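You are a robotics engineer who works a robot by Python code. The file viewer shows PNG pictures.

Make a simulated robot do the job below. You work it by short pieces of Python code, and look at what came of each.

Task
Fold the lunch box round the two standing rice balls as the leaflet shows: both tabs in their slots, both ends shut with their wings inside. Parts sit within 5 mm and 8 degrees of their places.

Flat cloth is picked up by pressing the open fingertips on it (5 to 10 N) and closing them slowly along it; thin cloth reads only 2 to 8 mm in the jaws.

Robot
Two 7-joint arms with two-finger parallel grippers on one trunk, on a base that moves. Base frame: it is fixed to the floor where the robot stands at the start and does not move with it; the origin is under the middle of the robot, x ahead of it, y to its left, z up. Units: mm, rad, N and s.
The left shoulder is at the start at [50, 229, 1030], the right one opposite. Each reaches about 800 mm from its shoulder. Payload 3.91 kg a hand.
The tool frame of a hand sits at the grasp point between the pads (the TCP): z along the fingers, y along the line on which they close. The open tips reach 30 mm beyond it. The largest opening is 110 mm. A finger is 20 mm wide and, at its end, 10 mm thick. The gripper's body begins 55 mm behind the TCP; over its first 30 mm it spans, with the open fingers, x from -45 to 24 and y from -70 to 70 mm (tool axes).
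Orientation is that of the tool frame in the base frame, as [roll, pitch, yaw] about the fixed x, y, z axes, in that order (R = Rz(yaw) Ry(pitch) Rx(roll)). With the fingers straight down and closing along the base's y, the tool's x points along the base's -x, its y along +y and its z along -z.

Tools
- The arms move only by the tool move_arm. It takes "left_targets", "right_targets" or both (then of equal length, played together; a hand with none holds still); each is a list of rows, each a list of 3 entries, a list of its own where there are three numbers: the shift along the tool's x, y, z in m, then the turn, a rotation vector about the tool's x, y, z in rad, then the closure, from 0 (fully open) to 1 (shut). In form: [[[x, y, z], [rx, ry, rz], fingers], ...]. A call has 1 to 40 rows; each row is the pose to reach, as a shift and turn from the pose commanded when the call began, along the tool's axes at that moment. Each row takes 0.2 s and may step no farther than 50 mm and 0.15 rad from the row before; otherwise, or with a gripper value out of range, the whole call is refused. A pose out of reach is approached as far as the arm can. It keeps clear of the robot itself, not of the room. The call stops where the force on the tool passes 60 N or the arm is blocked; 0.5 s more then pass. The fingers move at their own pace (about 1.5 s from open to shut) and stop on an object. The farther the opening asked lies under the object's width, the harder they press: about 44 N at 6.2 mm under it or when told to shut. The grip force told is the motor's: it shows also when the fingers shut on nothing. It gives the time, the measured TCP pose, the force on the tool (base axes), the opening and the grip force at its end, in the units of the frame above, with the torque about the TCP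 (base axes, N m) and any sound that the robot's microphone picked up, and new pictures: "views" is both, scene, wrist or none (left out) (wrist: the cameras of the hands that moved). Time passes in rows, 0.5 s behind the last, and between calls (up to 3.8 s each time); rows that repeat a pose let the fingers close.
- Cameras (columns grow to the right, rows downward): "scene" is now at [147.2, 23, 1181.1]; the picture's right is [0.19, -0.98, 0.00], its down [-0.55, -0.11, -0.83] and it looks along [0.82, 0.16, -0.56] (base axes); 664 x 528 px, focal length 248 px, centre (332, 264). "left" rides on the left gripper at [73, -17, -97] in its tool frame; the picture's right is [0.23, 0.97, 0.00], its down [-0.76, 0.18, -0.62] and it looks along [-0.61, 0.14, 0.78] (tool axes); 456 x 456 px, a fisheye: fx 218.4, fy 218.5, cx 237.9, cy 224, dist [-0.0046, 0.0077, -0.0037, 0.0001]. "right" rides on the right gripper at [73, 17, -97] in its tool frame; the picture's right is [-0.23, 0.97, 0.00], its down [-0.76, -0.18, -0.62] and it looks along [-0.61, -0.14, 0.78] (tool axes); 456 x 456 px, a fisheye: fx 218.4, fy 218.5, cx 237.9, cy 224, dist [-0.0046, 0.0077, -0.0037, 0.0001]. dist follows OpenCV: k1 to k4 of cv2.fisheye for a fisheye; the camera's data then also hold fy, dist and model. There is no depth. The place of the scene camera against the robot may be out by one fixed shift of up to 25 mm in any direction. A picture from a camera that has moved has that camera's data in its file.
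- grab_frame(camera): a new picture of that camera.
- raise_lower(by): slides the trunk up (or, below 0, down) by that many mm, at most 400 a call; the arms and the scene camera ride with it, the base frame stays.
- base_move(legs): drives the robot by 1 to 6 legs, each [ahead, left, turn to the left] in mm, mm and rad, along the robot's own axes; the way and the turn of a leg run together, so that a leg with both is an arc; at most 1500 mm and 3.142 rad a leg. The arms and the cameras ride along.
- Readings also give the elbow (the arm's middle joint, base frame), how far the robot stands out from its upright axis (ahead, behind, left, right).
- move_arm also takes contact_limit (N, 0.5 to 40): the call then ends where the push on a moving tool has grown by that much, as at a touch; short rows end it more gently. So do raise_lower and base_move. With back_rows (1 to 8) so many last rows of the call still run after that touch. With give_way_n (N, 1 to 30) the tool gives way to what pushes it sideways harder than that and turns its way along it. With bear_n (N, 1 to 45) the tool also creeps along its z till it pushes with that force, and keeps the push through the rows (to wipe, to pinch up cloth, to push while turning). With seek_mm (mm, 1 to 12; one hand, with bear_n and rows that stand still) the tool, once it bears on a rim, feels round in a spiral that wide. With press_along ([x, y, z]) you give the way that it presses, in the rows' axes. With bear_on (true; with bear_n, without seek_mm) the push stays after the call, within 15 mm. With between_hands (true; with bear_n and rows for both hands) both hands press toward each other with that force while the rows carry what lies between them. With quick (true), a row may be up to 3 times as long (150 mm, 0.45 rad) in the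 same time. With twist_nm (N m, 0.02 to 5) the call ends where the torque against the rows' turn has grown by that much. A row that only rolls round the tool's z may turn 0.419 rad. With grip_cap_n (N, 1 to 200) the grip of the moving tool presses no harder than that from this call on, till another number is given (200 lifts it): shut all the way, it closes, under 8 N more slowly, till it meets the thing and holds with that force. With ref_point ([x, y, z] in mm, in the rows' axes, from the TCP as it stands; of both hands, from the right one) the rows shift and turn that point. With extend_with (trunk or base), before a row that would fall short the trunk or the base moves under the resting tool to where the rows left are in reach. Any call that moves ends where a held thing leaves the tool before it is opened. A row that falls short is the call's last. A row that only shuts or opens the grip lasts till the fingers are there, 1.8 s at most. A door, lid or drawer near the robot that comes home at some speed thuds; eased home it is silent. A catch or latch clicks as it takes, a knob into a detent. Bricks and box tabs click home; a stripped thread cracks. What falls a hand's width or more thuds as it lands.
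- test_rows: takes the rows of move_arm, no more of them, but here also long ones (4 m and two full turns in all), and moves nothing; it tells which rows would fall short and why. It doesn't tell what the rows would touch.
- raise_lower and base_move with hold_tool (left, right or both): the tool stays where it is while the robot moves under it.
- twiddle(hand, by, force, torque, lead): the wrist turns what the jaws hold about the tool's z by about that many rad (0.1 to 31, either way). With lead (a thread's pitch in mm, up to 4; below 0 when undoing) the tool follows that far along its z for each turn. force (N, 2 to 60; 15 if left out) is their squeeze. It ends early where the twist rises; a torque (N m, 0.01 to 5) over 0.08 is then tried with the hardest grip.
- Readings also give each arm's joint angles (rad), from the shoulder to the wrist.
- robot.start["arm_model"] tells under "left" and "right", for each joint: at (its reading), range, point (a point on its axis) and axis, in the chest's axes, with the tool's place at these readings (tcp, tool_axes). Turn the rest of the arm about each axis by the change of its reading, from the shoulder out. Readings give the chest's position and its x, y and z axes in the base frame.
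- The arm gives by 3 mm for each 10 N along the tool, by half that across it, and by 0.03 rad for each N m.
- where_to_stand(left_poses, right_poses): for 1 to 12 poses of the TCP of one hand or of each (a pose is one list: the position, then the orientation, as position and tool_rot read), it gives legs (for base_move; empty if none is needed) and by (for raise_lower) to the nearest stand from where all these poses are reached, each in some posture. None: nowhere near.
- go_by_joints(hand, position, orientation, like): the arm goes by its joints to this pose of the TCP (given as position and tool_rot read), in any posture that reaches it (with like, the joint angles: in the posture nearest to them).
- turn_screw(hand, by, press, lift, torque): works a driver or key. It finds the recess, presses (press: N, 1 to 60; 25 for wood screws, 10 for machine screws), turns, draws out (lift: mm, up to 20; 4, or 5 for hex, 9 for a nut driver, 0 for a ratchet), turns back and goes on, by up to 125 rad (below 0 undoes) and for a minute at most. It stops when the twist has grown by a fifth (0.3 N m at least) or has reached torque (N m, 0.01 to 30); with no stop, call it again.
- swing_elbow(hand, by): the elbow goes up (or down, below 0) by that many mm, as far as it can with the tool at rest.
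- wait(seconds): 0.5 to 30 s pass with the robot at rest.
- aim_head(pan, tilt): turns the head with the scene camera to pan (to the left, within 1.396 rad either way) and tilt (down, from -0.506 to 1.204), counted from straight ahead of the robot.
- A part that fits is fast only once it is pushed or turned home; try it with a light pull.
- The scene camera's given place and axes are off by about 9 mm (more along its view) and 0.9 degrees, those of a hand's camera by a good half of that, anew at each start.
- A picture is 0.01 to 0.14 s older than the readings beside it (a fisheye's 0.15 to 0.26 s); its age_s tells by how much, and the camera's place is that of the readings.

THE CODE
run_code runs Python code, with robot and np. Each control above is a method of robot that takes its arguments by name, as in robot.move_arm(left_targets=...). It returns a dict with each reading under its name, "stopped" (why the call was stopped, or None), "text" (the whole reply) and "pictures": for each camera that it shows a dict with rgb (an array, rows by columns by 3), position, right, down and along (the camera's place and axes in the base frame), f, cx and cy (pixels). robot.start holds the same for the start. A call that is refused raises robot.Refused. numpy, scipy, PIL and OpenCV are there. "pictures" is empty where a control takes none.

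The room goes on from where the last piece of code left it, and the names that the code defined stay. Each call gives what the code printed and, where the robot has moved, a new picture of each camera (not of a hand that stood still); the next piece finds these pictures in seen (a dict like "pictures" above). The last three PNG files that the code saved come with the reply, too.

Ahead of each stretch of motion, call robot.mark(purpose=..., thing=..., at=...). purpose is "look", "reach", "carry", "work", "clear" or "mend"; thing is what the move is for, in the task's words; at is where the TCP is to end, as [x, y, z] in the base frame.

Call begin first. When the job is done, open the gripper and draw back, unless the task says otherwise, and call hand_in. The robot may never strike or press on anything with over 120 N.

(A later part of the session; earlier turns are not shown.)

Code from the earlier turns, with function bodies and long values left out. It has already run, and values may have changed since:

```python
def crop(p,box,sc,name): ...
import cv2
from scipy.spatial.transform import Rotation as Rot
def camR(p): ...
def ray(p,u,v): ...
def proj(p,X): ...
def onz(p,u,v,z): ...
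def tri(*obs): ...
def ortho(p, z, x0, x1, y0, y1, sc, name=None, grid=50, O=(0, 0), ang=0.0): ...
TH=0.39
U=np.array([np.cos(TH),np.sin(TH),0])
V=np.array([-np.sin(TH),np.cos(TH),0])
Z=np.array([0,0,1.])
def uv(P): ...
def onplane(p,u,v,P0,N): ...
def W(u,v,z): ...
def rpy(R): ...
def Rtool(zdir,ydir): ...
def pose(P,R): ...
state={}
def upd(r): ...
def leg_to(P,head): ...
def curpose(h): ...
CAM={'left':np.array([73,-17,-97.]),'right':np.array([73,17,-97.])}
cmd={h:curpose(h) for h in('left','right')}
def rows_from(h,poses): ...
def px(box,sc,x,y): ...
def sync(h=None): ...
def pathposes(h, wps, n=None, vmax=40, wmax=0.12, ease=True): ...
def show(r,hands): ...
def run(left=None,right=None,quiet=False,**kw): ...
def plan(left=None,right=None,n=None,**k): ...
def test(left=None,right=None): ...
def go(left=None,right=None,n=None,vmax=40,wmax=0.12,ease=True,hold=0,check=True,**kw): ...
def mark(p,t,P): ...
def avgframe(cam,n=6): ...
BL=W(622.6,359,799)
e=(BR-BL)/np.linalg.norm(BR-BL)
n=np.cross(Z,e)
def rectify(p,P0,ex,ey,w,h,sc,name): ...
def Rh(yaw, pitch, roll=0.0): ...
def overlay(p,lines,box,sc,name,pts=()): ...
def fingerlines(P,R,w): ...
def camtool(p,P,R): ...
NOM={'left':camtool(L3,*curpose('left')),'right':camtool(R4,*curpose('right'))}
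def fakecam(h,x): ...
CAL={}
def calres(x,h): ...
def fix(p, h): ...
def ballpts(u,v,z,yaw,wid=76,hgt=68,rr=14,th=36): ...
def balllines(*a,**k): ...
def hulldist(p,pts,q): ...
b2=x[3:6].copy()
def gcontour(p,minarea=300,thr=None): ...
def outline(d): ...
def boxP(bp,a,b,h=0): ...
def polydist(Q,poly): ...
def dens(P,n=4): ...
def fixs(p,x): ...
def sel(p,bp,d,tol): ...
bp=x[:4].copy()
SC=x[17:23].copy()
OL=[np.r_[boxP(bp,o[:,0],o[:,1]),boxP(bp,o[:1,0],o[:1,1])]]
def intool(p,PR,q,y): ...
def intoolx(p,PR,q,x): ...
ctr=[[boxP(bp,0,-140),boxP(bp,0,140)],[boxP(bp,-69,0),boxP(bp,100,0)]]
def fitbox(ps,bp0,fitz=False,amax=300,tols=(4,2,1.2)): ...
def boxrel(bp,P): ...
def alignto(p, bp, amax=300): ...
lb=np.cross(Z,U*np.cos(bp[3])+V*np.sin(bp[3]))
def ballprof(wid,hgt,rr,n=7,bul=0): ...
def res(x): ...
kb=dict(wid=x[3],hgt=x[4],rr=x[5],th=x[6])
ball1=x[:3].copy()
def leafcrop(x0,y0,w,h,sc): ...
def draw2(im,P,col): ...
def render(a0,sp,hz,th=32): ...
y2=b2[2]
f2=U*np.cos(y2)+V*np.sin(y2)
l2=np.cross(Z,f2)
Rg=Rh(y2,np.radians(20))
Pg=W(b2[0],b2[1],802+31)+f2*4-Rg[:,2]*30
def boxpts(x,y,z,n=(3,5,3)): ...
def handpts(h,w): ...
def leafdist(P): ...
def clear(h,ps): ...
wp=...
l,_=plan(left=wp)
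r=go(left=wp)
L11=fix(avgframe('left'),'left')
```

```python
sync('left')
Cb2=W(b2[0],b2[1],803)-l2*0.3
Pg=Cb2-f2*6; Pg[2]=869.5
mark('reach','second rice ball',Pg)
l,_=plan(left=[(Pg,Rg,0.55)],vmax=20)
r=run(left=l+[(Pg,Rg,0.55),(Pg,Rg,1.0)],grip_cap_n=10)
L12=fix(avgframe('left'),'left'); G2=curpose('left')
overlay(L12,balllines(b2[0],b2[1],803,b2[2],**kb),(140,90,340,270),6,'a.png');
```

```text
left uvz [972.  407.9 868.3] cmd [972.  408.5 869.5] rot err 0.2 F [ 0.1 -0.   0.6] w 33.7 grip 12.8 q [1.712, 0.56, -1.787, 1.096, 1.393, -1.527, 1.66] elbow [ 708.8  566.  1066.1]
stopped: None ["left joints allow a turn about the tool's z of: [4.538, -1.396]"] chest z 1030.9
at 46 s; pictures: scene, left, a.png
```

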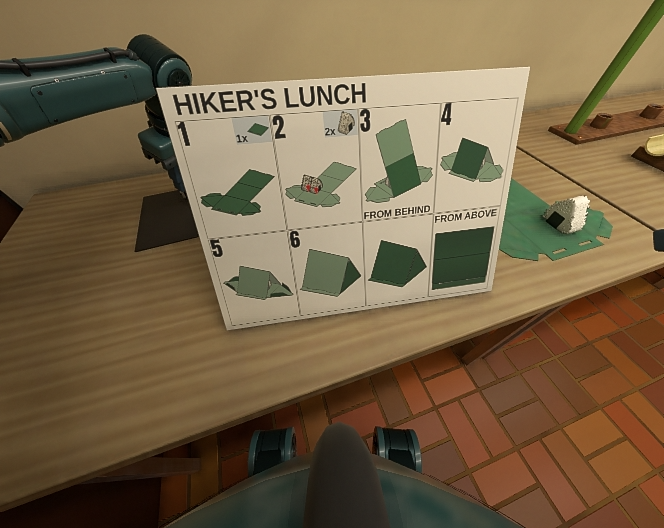

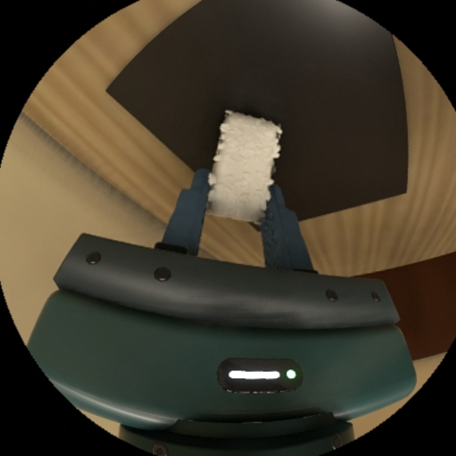

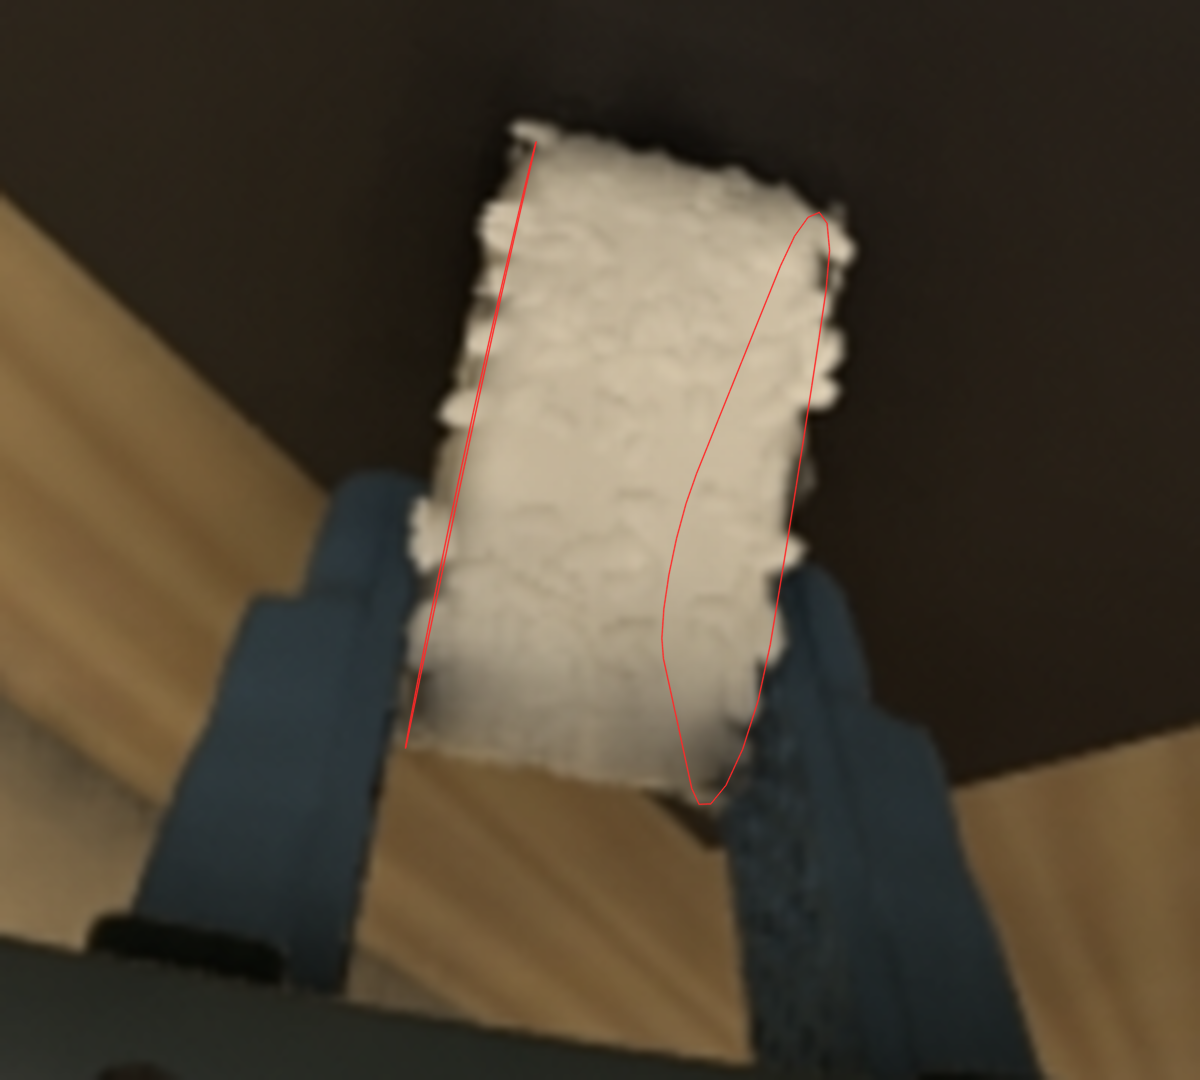

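```python
sync('left')
Pc=W(640,400,1035); Rc=Rh(-0.313,np.radians(20))
wp=[(Pg+Z*45-f2*12,Rg,1),(W(865,500,985),Rh(np.radians(30),np.radians(20)),1),(W(720,485,1020),Rh(np.radians(5),np.radians(20)),1),(Pc,Rc,1)]
l,_=plan(left=wp); print(clear('left',l),test(l))
mark('carry','second rice ball',Pc)
if clear('left',l).min()>25:
    r=go(left=wp)
    if r and not r['stopped']:
        mark('carry','second rice ball',W(540,-76,1035))
        r=upd(robot.base_move(legs=[leg_to(W(238,-266,0),TH)])); sync(); show(r,['left','right'])
        print(uv(np.r_[state['robot x, y, heading'][:2],0]),state['robot x, y, heading'],state['stands out'])
```

```text
[90.1 90.1 79.1 55.4 43.5 47.9 68.7 83.2 88.1 90.5 86.6 94.  94.9 88.5 86.2] every row is in reach
left uvz [ 640.9  401.1 1037.9] cmd [ 640.  400. 1035.] rot err 0.2 F [-0.4  0.3 -1.8] w 33.7 grip 13.2 q [2.244, 1.037, -1.463, 2.365, 1.97, -1.714, 1.361] elbow [ 615.4  710.2 1140.7]
stopped: None ["left joints allow a turn about the tool's z of: [4.363, -1.745]"] chest z 1030.3
left uvz [ 548.7  -50.  1036.4] cmd [ 548.7  -50.  1036.4] rot err 0.0 F [ 0.9  0.5 -0.2] w 33.7 grip 12.9 q [2.244, 1.037, -1.463, 2.365, 1.97, -1.714, 1.36] elbow [ 423.6  232.6 1139.2]
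right uvz [ 545.4 -620.2 1001.2] cmd [ 545.4 -620.2 1001.2] rot err 0.0 F [-0.1  0.9 -0.3] w 109.9 grip 0.2 q [1.871, 1.873, -1.199, 2.487, -1.463, 1.548, -2.496] elbow [ 228.  -782.5 1012.8]
stopped: None [] chest z 1029.1
[ 246.9 -253.7    0. ] [324.8, -140.8, 0.402] [328.0, 295.0, 546.0, 596.0]
at 55 s; pictures: scene, right, left
```

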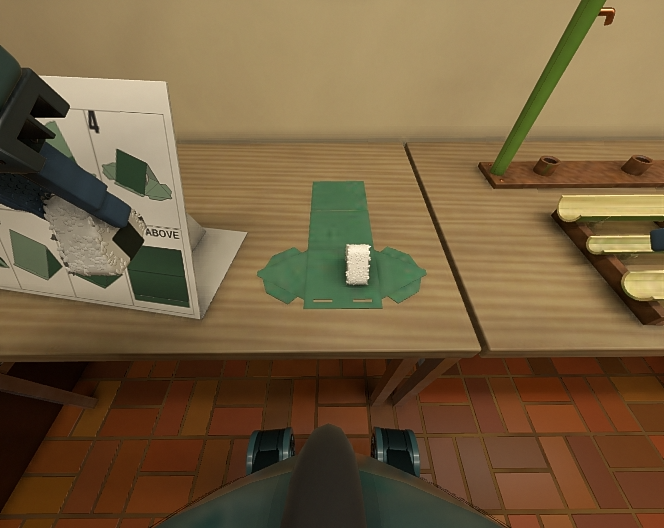

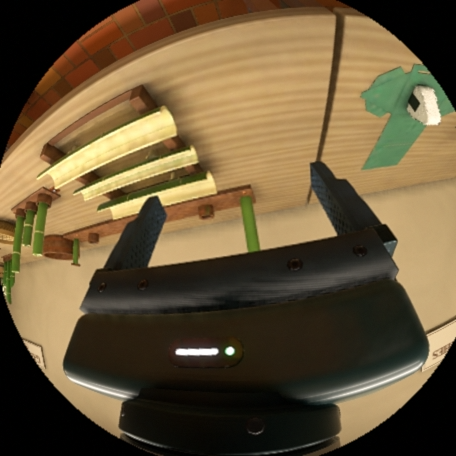

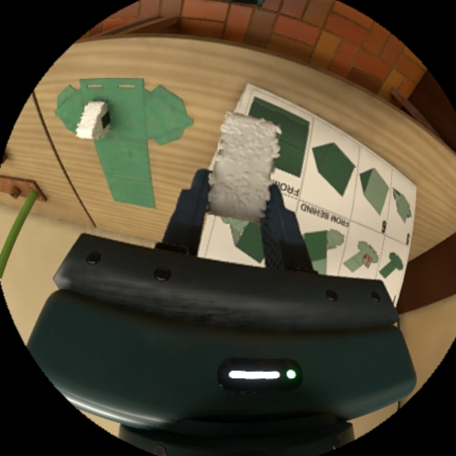

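```python
S8=fixs(avgframe('scene'),SC); L13=fix(avgframe('left'),'left')
print(fitbox([S8],bp),fitbox([L13],bp))
Rb=Rh(bp[3],np.radians(22))
T=boxP(bp,2.5-4,-24.5); T[2]=862
print(test(right=[(T+Z*60,Rb,0.5),(T,Rb,0.5)]))
for yaw in(-90,90):
  for b in(0,-45):
    for lean in(0,20):
        R=Rh(np.radians(yaw),np.radians(lean*np.sign(yaw)))
        tip=boxP(bp,279-55,b,0); P=tip-R[:,2]*30
        print(yaw,b,lean,test(right=[(T+Z*60,Rb,0.5),(P+Z*60,R,0),(P,R,0)]).replace('\n',' | '))
print(uv(onz(S8,378,402,0)),uv(onz(S8,398,403,0)),uv(onz(S8,395,428,370)),uv(onz(S8,372,432,370)),uv(onz(S8,418,432,370)))
```

```text
(array([ 655.5, -265.9,  801. ,    0. ]), np.float64(0.178493364260358), [672]) (array([ 654. , -265.4,  801. ,    0. ]), np.float64(0.2326700358406957), [568])
right hand would fall short: row 1 (row 1: joint 4 at its end (1 is at the shoulder); short by 331.0 mm and 0.209 rad; another posture of the arm reaches the last pose; with extend_with the robot looks for a place from which the rows are in reach)
-90 0 0 right hand would fall short: row 1, 2, 3 (row 1: joint 4 at its end (1 is at the shoulder); short by 331.0 mm and 0.209 rad; no clear posture reaches the last pose from here; it does with the base 100.0 mm ahead and 0.0 to the left; it does with the tool turned by [0.489, -0.209, 0.0] rad about the base axes; with extend_with the robot looks for a place from which the rows are in reach)
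-90 0 20 right hand would fall short: row 1 (row 1: joint 4 at its end (1 is at the shoulder); short by 331.0 mm and 0.209 rad; another posture of the arm reaches the last pose; with extend_with the robot looks for a place from which the rows are in reach)
-90 -45 0 right hand would fall short: row 1 (row 1: joint 4 at its end (1 is at the shoulder); short by 331.0 mm and 0.209 rad; another posture of the arm reaches the last pose; with extend_with the robot looks for a place from which the rows are in reach)
-90 -45 20 right hand would fall short: row 1 (row 1: joint 4 at its end (1 is at the shoulder); short by 331.0 mm and 0.209 rad; another posture of the arm reaches the last pose; with extend_with the robot looks for a place from which the rows are in reach)
90 0 0 right hand would fall short: row 1, 2, 3 (row 1: joint 4 at its end (1 is at the shoulder); short by 331.0 mm and 0.209 rad; no clear posture reaches the last pose from here; it does with the base 100.0 mm ahead and 0.0 to the left; it does with the tool turned by [0.192, -0.489, 0.0] rad about the base axes; with extend_with the robot looks for a place from which the rows are in reach)
90 0 20 right hand would fall short: row 1, 2, 3 (row 1: joint 4 at its end (1 is at the shoulder); short by 331.0 mm and 0.209 rad; another posture of the arm reaches the last pose; with extend_with the robot looks for a place from which the rows are in reach)
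90 -45 0 right hand would fall short: row 1, 2, 3 (row 1: joint 4 at its end (1 is at the shoulder); short by 331.0 mm and 0.209 rad; another posture of the arm reaches the last pose; with extend_with the robot looks for a place from which the rows are in reach)
90 -45 20 right hand would fall short: row 1, 2, 3 (row 1: joint 4 at its end (1 is at the shoulder); short by 331.0 mm and 0.209 rad; another posture of the arm reaches the last pose; with extend_with the robot looks for a place from which the rows are in reach)
[ 589.7 -437.1    0. ] [ 585.8 -518.4    0. ] [ 467.2 -413.8  370. ] [ 458.7 -352.5  370. ] [ 458.2 -472.2  370. ]
at 55 s; pictures: scene
```

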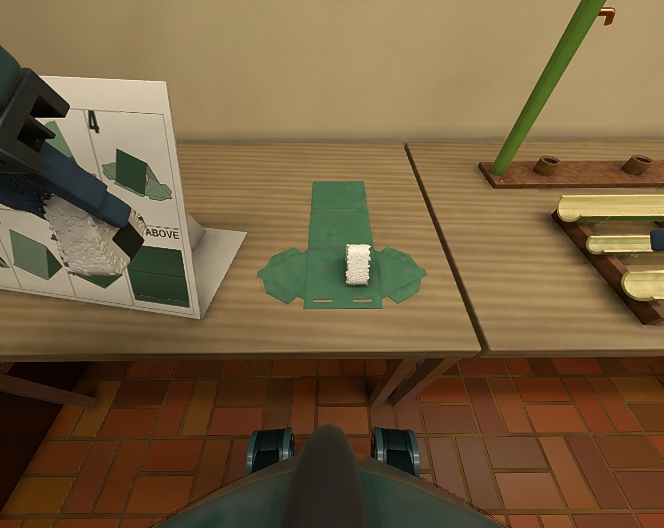

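```python
via=(W(680,-500,960),Rh(0,np.radians(28)),0.3)
print(test(right=[via,(T+Z*60,Rb,0.5),(T,Rb,0.5)]))
for yaw in(-90,90):
  for b in(0,-25,-45):
    for lean in(0,10,20,35):
        R=Rh(np.radians(yaw),np.radians(lean*np.sign(yaw)))
        tip=boxP(bp,279-55,b,0); P=tip-R[:,2]*30
        print(yaw,b,lean,test(right=[via,(T+Z*60,Rb,0.5),(P+Z*60,R,0),(P,R,0)]).replace('\n',' | ')[:150])
```

```text
every row is in reach
-90 0 0 right hand would fall short: row 3, 4 (row 3: the arm is stretched; short by 10.0 mm and 0.07 rad; no clear posture reaches the last pose from here; i
-90 0 10 every row is in reach
-90 0 20 every row is in reach
-90 0 35 every row is in reach
-90 -25 0 every row is in reach
-90 -25 10 every row is in reach
-90 -25 20 every row is in reach
-90 -25 35 every row is in reach
-90 -45 0 every row is in reach
-90 -45 10 every row is in reach
-90 -45 20 every row is in reach
-90 -45 35 every row is in reach
90 0 0 right hand would fall short: row 3, 4 (row 3: joint 7 at its end (1 is at the shoulder); short by 93.0 mm and 0.646 rad; no clear posture reaches the 
90 0 10 right hand would fall short: row 3, 4 (row 3: joint 7 at its end (1 is at the shoulder); short by 92.0 mm and 0.628 rad; another posture of the arm re
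90 0 20 right hand would fall short: row 3, 4 (row 3: joint 7 at its end (1 is at the shoulder); short by 91.0 mm and 0.628 rad; another posture of the arm re
90 0 35 right hand would fall short: row 3, 4 (row 3: joint 7 at its end (1 is at the shoulder); short by 91.0 mm and 0.628 rad; another posture of the arm re
90 -25 0 right hand would fall short: row 3, 4 (row 3: joint 7 at its end (1 is at the shoulder); short by 93.0 mm and 0.646 rad; another posture of the arm re
90 -25 10 right hand would fall short: row 3, 4 (row 3: joint 7 at its end (1 is at the shoulder); short by 93.0 mm and 0.646 rad; another posture of the arm re
90 -25 20 right hand would fall short: row 3, 4 (row 3: joint 7 at its end (1 is at the shoulder); short by 93.0 mm and 0.646 rad; another posture of the arm re
90 -25 35 right hand would fall short: row 3, 4 (row 3: joint 7 at its end (1 is at the shoulder); short by 93.0 mm and 0.646 rad; another posture of the arm re
90 -45 0 right hand would fall short: row 3, 4 (row 3: joint 7 at its end (1 is at the shoulder); short by 95.0 mm and 0.663 rad; another posture of the arm re
90 -45 10 right hand would fall short: row 3, 4 (row 3: joint 7 at its end (1 is at the shoulder); short by 95.0 mm and 0.646 rad; another posture of the arm re
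90 -45 20 right hand would fall short: row 3, 4 (row 3: joint 7 at its end (1 is at the shoulder); short by 95.0 mm and 0.646 rad; another posture of the arm re
90 -45 35 right hand would fall short: row 3, 4 (row 3: joint 7 at its end (1 is at the shoulder); short by 96.0 mm and 0.663 rad; another posture of the arm re
at 55 s; pictures: scene
```

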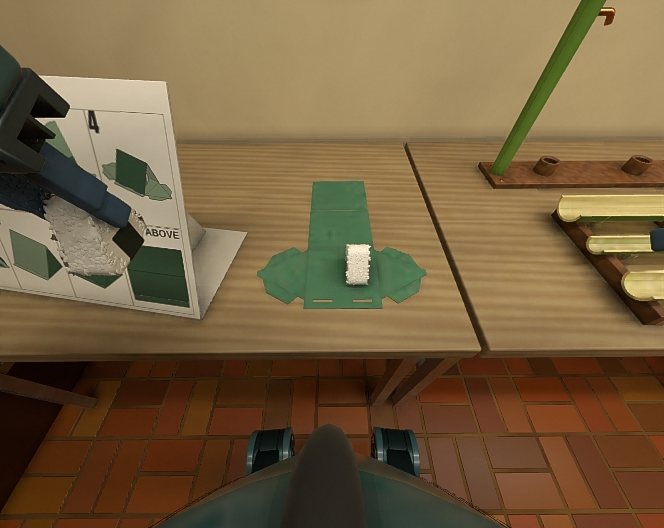

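```python
sync()
T=boxP(bp,2.5-4.5,-24.5); T[2]=858
mark('mend','first rice ball',T)
r=go(right=[via,(T+Z*55-U*12,Rb,0.5),(T,Rb,0.5)],vmax=35)
R7=fix(avgframe('right'),'right')
q=uv(boxP(bp,ball1[0],ball1[1])); Ls=OL+ctr+balllines(q[0],q[1],801,bp[3]+ball1[2],**kb)
overlay(R7,Ls,(60,20,420,270),3.8,'a.png'); print(fitbox([R7],bp,True,60))
```

```text
right uvz [ 653.  -291.6  854.6] cmd [ 653.3 -290.8  858. ] rot err 0.1 F [-0.1  0.5 -0.5] w 54.5 grip 0.1 q [1.573, 0.44, -1.567, 2.082, -1.95, 1.604, -1.499] elbow [ 589.9 -594.3 1030.5]
stopped: None ["right joints allow a turn about the tool's z of: [4.712, -1.571]"] chest z 1030.7
(array([ 655.2, -265.5,  800.3,    0. ]), np.float64(0.40453305995875255), [849])
at 58 s; pictures: scene, right, a.png
```

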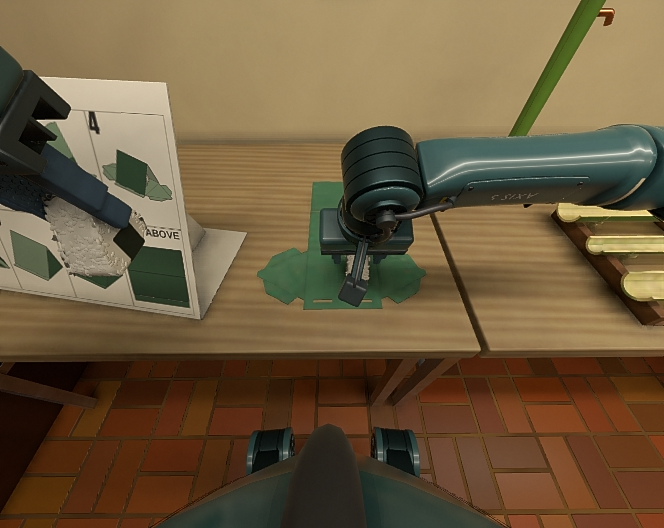

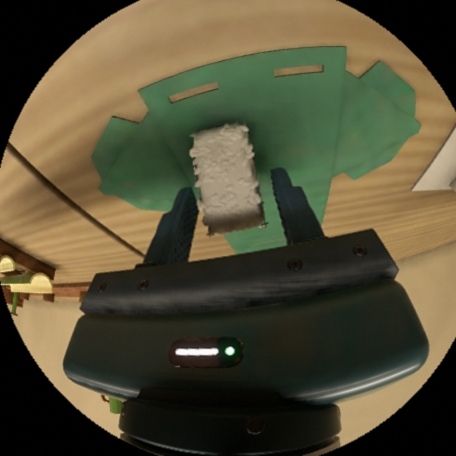

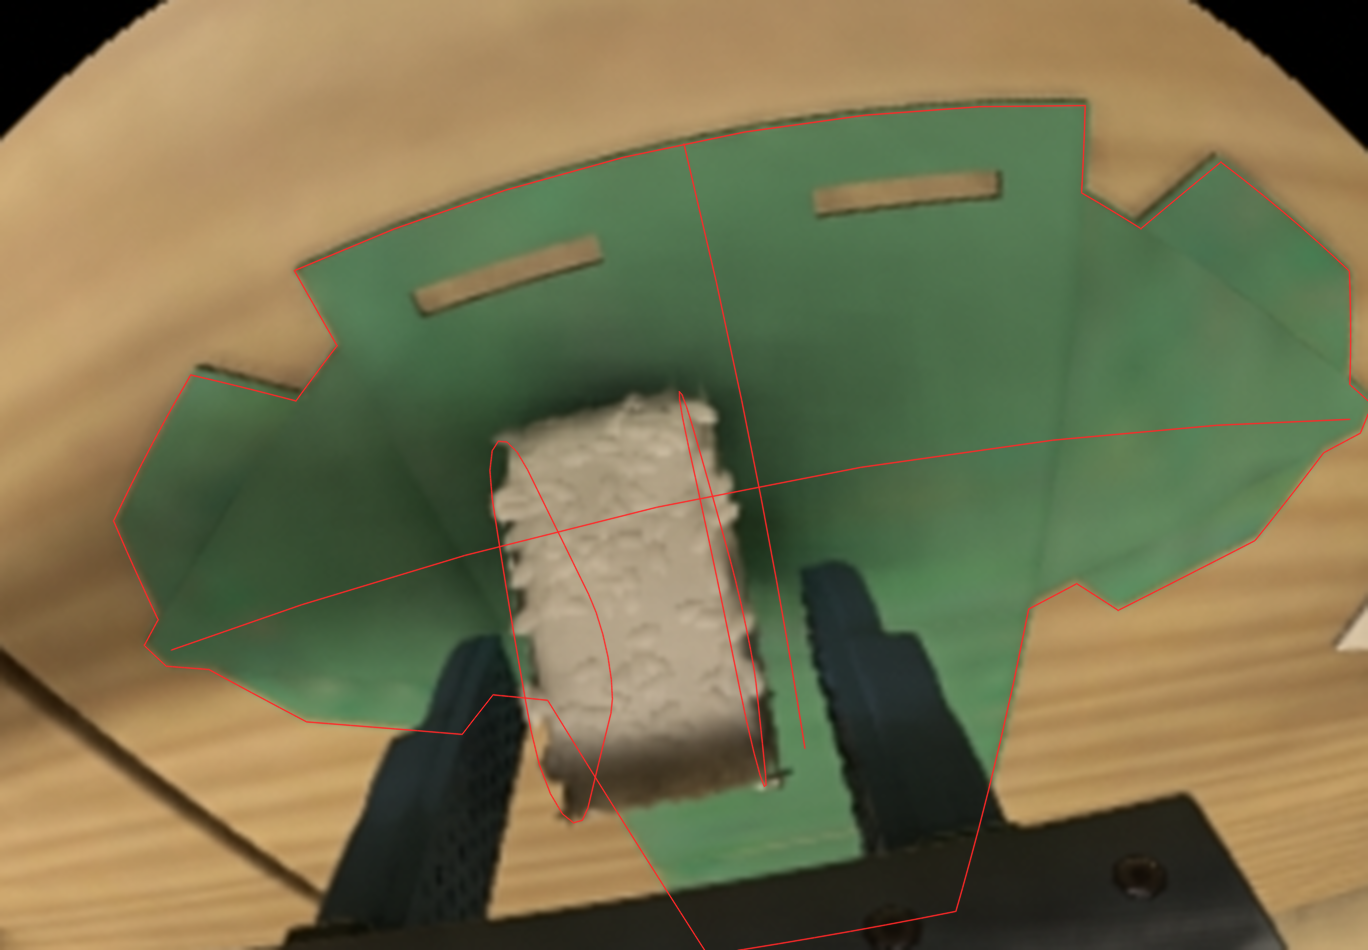

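```python
sync('right'); P,R=cmd['right']; P=P+V*2
D=-U*4.3+V*1.0
mark('mend','first rice ball',P+D)
r=run(right=[(P,R,0.6),(P,R,1.0)],grip_cap_n=8)
r=run(right=[(P+Z*2.5,R,1),(P+Z*3+D*0.5,R,1),(P+Z*2.5+D,R,1),(P+Z*1+D,R,1),(P+D,R,1),(P+D-Z*0.3,R,1)])
R8=fix(avgframe('right'),'right'); bq=fitbox([R8],bp,True,60)[0]; print(bq,boxrel(bq,curpose('right')[0]))
```

```text
right uvz [ 653.6 -289.8  855.9] cmd [ 653.  -289.6  854.6] rot err 0.0 F [-0.1  0.3  0.1] w 33.9 grip 5.9 q [1.573, 0.435, -1.567, 2.079, -1.95, 1.604, -1.499] elbow [ 587.5 -593.2 1029.7]
stopped: None ["right joints allow a turn about the tool's z of: [4.712, -1.571]"] chest z 1030.7
right uvz [ 648.9 -289.   857.3] cmd [ 648.7 -288.6  854.3] rot err 0.0 F [-0.8  0.3 -0.1] w 33.9 grip 5.5 q [1.574, 0.429, -1.566, 2.091, -1.946, 1.613, -1.484] elbow [ 587.6 -590.4 1033.2]
stopped: None ["right joints allow a turn about the tool's z of: [4.712, -1.571]"] chest z 1030.7
[ 655.4 -265.5  800.9    0. ] [ -6.7 -23.5  56.4]
at 61 s; pictures: scene, right
```

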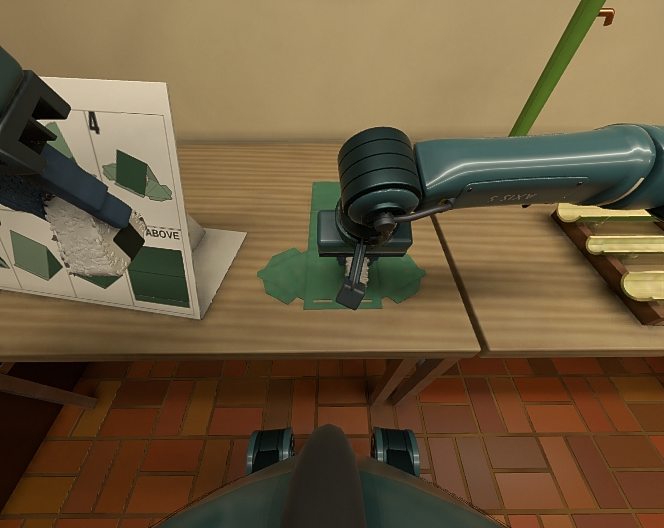

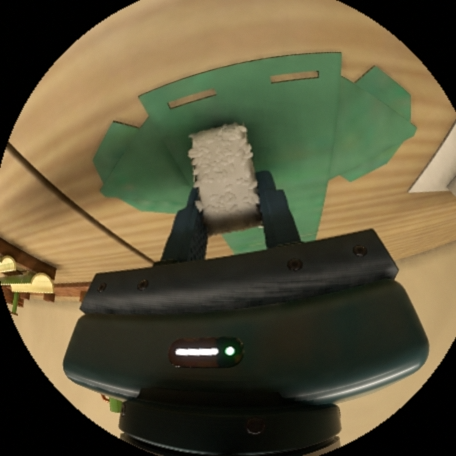

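```python
sync(); P,R=cmd['right']
r=run(right=[(P-Z*0.8,R,0.55)],quiet=True); sync('right')
def Rfar(rolldeg=1.6,lean=0.):
    R=Rh(bp[3]-np.pi/2,np.radians(-lean)); return Rot.from_rotvec(lb*np.radians(rolldeg)).as_matrix()@R
fb=U*np.cos(bp[3])+V*np.sin(bp[3])
Rf=Rfar(); print('z',uv(Rf[:,2]*100),'y',uv(Rf[:,1]*100))
def tcp_for(pt,R,off): return np.array(pt)-R@np.array(off,float)
Hf=tcp_for(boxP(bp,279+10,-31,22),Rf,(0,55,30))
Rb2=Rh(bp[3],np.radians(20)); T2=boxP(bp,-2-5.8,22.6,0); T2[2]=866.5
wr=[(P+Z*55-U*5,R,0.5),(W(790,-310,915),Rh(np.radians(-45),np.radians(10)),0.2),(Hf,Rf,0)]
wl=[(W(570,-110,1015),Rb2,1),(T2+Z*75-U*15+V*25,Rb2,1),(T2+Z*36+V*4,Rb2,1)]
rr=pathposes('right',wr); ll=pathposes('left',wl,vmax=30)
k=5; ll=[(cmd['left'][0],cmd['left'][1],1)]*k+ll; nn=max(len(ll),len(rr)); ll+=[ll[-1]]*(nn-len(ll)); rr+=[rr[-1]]*(nn-len(rr))
from scipy.spatial.distance import cdist
def handgap(ll,rr): return np.array([cdist(a[0]+handpts('left',110*(1-a[2]))@a[1].T,b[0]+handpts('right',110*(1-b[2]))@b[1].T).min() for a,b in zip(ll,rr)])
print(nn,test(ll,rr),handgap(ll,rr),clear('left',ll).min(),clear('right',rr).min())
```

```text
z [  -2.8   -0.  -100. ] y [100.    0.4  -2.8]
18 right hand would fall short: row 17, 18 (row 17: the arm is stretched; short by 11.0 mm and 0.07 rad; no clear posture reaches the last pose from here; it does with the base 100.0 mm ahead and 0.0 to the left; it does with the tool turned by [0.489, -0.192, -0.017] rad about the base axes; with extend_with the robot looks for a place from which the rows are in reach) [115.6 110.8 108.  107.7 108.8 102.9  97.2  99.9  98.8 103.2 106.3  98.  101.8 111.4 119.2 132.4 143.4 151.2] 69.91188877380169 115.71352320122081
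at 62 s; pictures: scene, right
```

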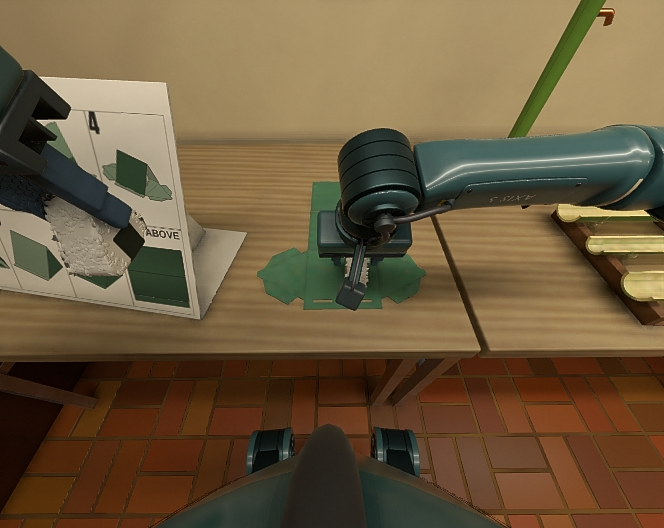

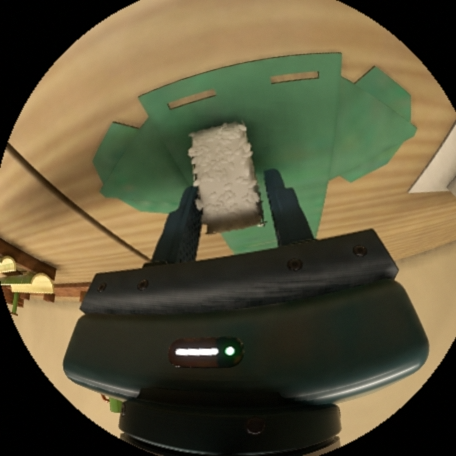

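```python
wr=[(P+Z*55-U*5,R,0.5),(W(770,-305,915),Rh(np.radians(-45),np.radians(10)),0.2),(Hf-U*45+Z*10,Rf,0)]
mark('reach','back wall of the box',Hf)
r=go(right=wr)
if r:
    x,y,h=state['robot x, y, heading']
    r=upd(robot.base_move(legs=[[45.,0.,0.]])); sync(); show(r,['left','right'])
    print(uv(np.r_[state['robot x, y, heading'][:2],0]),state['robot x, y, heading'])
    R9=fix(avgframe('right',10),'right'); print(fitbox([R9],bp,True))
    ortho(R9,801,690,960,-350,-180,4.5,'a.png',10,ang=TH)
```

```text
right uvz [ 843.1 -295.6  864.5] cmd [ 845.2 -296.3  864.5] rot err 0.2 F [ 0.2  0.6 -0.1] w 109.7 grip 0.1 q [1.56, 0.047, -1.428, 0.74, -1.662, 1.677, -0.88] elbow [ 606.5 -473.8 1031.6]
stopped: None ["right joints allow a turn about the tool's z of: [3.84, -2.094]"] chest z 1030.7
left uvz [ 593.7  -49.3 1037. ] cmd [ 593.7  -49.3 1037. ] rot err 0.0 F [-0.   0.8 -1.2] w 33.7 grip 12.8 q [2.243, 1.038, -1.463, 2.367, 1.969, -1.712, 1.361] elbow [ 468.7  237.  1142.4]
right uvz [ 889.5 -295.   863.4] cmd [ 889.5 -295.   863.4] rot err 0.0 F [-0.4 -0.3  0.3] w 109.7 grip 0.0 q [1.56, 0.049, -1.429, 0.74, -1.663, 1.677, -0.88] elbow [ 653.2 -473.5 1030.8]
stopped: None [] chest z 1031.4
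[ 288.4 -253.3    0. ] [363.0, -124.6, 0.399]
(array([ 655.5, -266. ,  801.7,    0. ]), np.float64(0.6088415179958475), [890])
at 67 s; pictures: scene, right, left, a.png
```

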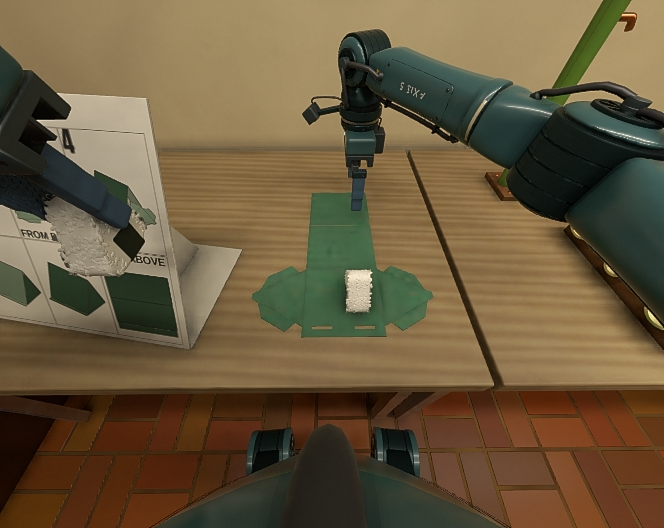

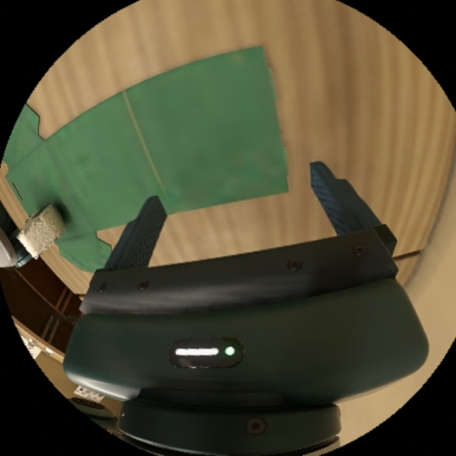

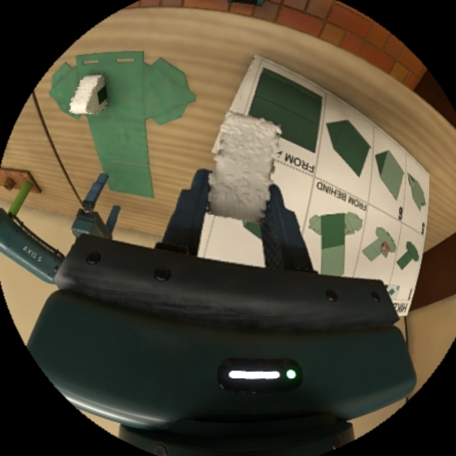

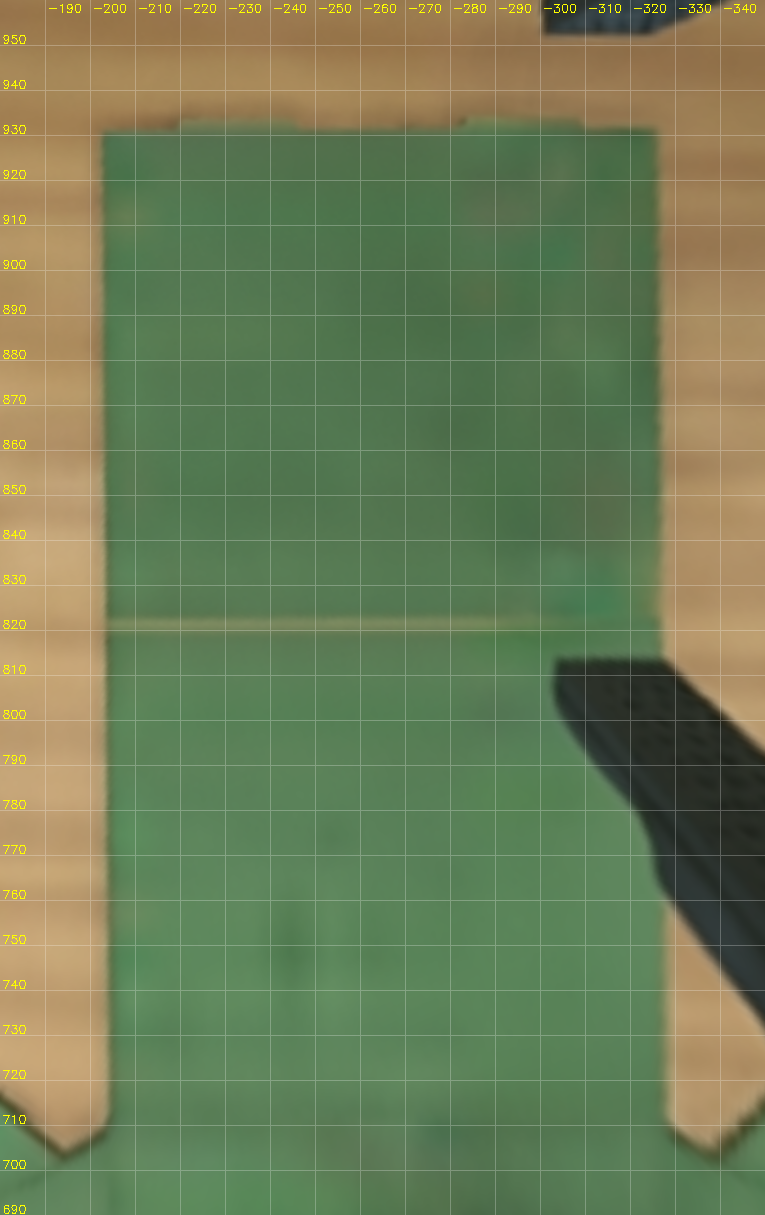

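```python
sync()
mark('carry','second rice ball',T2)
r=go(left=[(T2+Z*85-U*15+V*35,Rb2,1),(T2+Z*30+V*3,Rb2,1)],vmax=32)
L14=fix(avgframe('left'),'left'); bq=fitbox([L14],bp,True,60)[0]; P,R=curpose('left'); print(bq,boxrel(bq,P),boxrel(bq,np.array(L14['position'])-R@(NOM['left'][0]+CAL['left'][:3])))
L14a=alignto(L14,bp,60)
q=uv(boxP(bp,-2,-23.3)); Ls=OL+ctr+balllines(q[0],q[1],801,bp[3],**kb)
overlay(L14a,Ls,(80,30,380,270),4.5,'a.png')
S9=alignto(fixs(avgframe('scene'),SC),bp); overlay(S9,Ls,(245,200,440,345),7,'b.png');
```

```text
left uvz [ 647.3 -238.7  898.9] cmd [ 647.3 -240.7  896.5] rot err 0.2 F [-0.2  0.9 -0.9] w 33.7 grip 12.7 q [1.962, 0.293, -1.754, 2.133, 1.513, -1.4, 1.834] elbow [ 616.4   52.1 1142.6]
stopped: None ["left joints allow a turn about the tool's z of: [4.712, -1.222]"] chest z 1030.9
[ 654.6 -267.3  800.7    0. ] [-7.1 28.6 98.2] [-7.1 27.6 97.3]
at 69 s; pictures: scene, left, a.png, b.png
```

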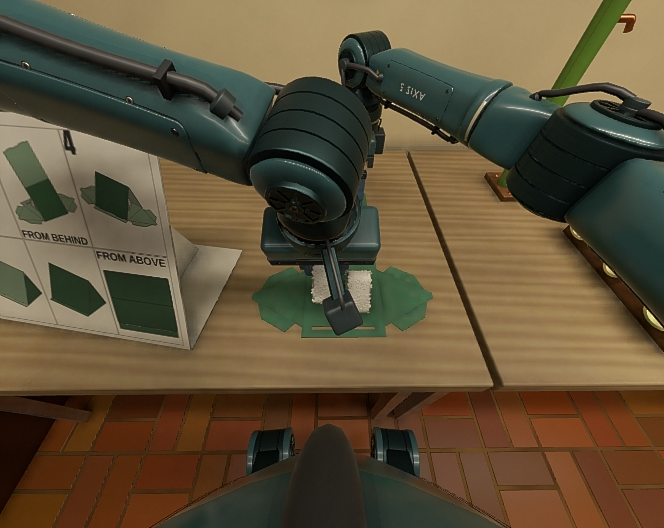

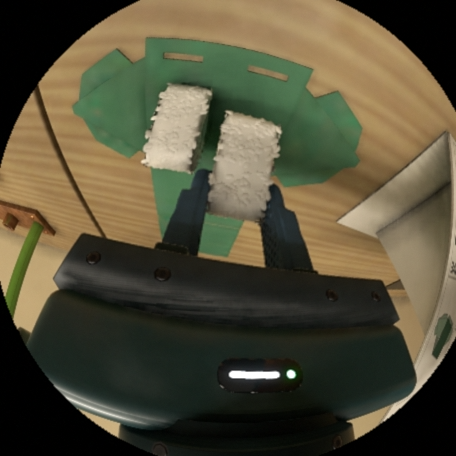

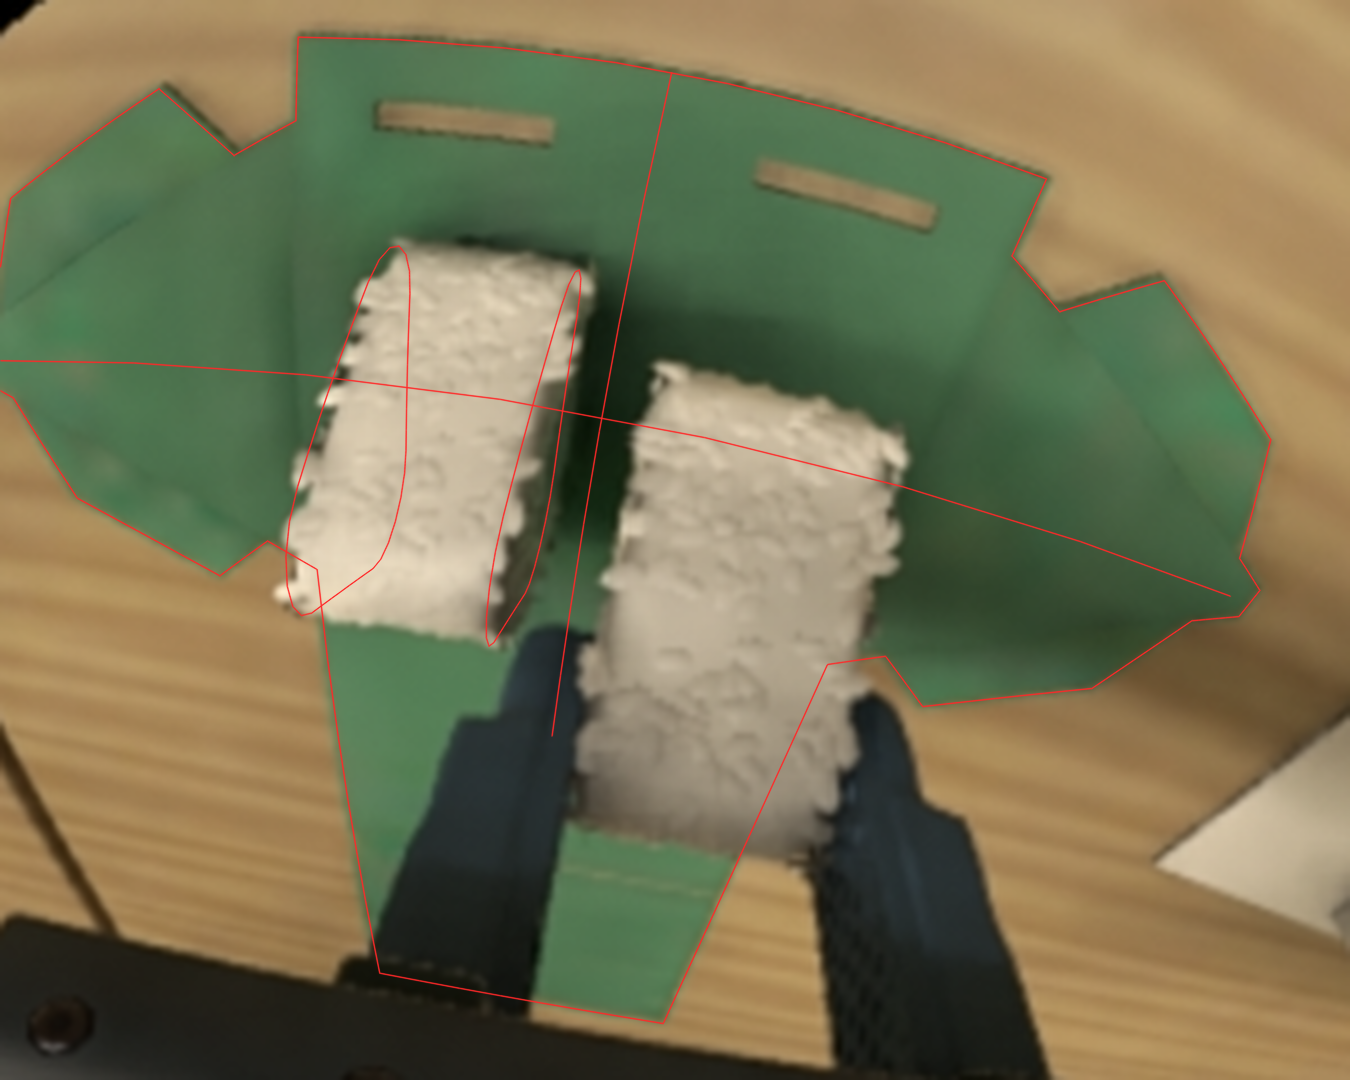

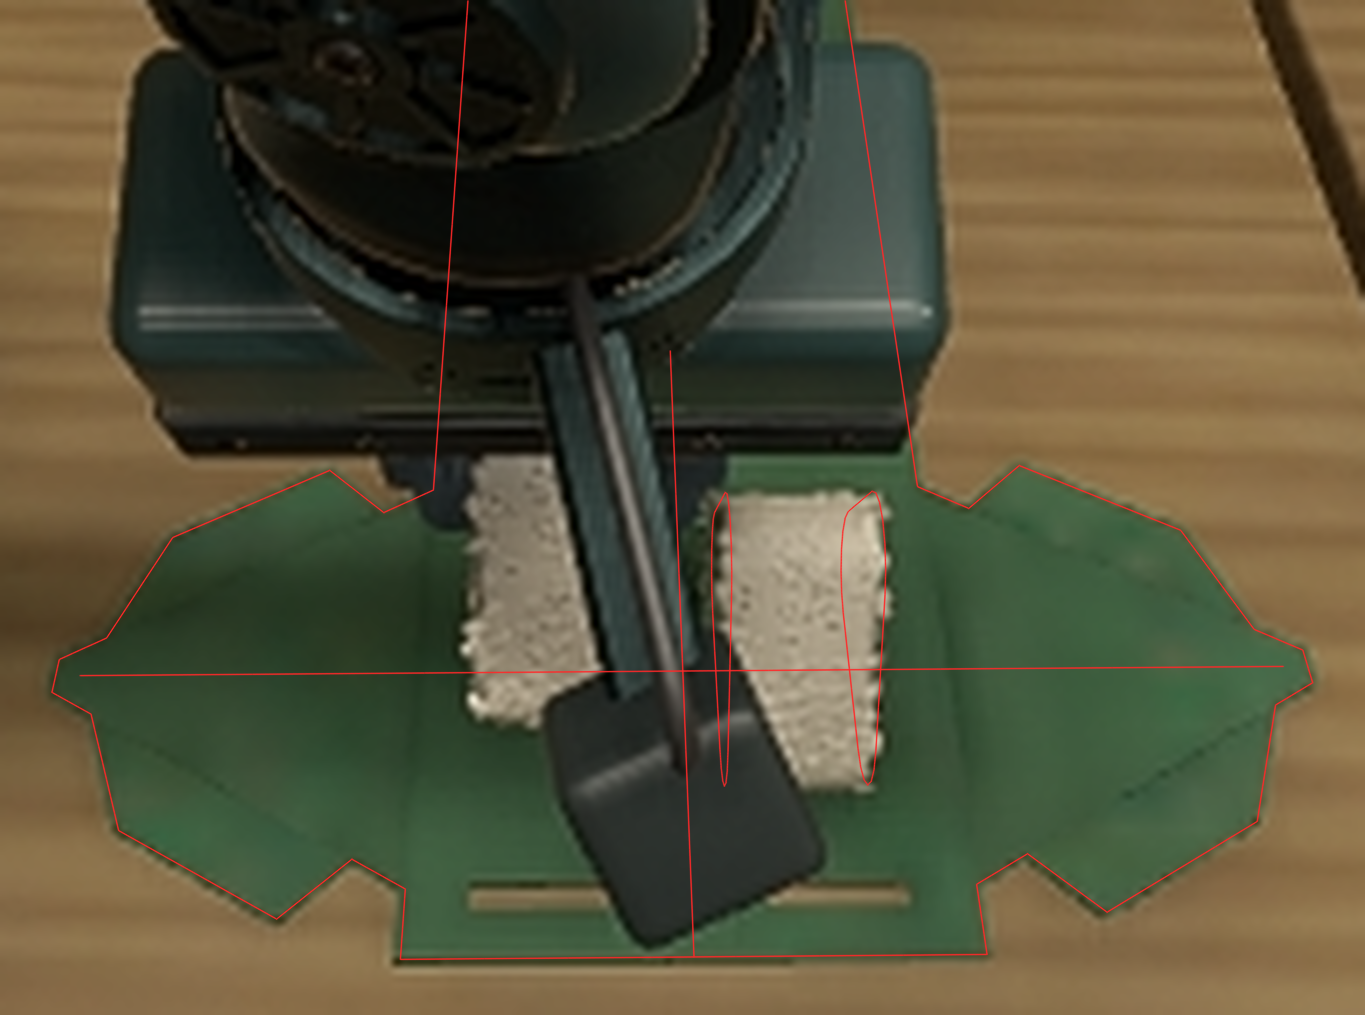

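```python
sync('left'); P,R=cmd['left']; Pn=P-lb*4.3-fb*0.6
mark('carry','second rice ball',Pn-Z*32)
ps=[(Pn-Z*z,R,1) for z in [2,6,11,16,21,25,28,29,30,31,32,33,34,35,36,37]]
r=run(left=ps,contact_limit=2.5)
L15=fix(avgframe('left'),'left'); bq=fitbox([L15],bp,True,60)[0]; P,R=curpose('left'); print(bq,boxrel(bq,P),boxrel(bq,np.array(L15['position'])-R@(NOM['left'][0]+CAL['left'][:3])))
L15a=alignto(L15,bp,60)
q2=uv(boxP(bp,-2,23)); Ls=OL+ctr+balllines(q[0],q[1],801,bp[3],**kb)+balllines(q2[0],q2[1],801,bp[3],**kb)
overlay(L15a,Ls,(80,30,380,270),4.5,'a.png');
```

```text
left uvz [ 645.7 -244.   866.5] cmd [ 645.7 -244.   866.5] rot err 0.0 F [0.4 0.6 0. ] w 33.7 grip 12.7 q [1.904, 0.26, -1.806, 2.133, 1.428, -1.372, 1.881] elbow [ 624.9   40.2 1128.2]
stopped: stopped in row 12 (left hand): the force on the tool changed by as much as was asked; the commanded pose now lies on the row's line, as far along as the tool got ["left joints allow a turn about the tool's z of: [4.887, -1.047]", "stopped in row 12 (left hand): the force on the tool changed by as much as was asked; the commanded pose now lies on the row's line, as far along as the tool got"] chest z 1030.8
[ 655.5 -266.7  800.4    0. ] [-9.7 22.7 66.1] [-7.7 22.  66.2]
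at 72 s; pictures: scene, left, a.png
```

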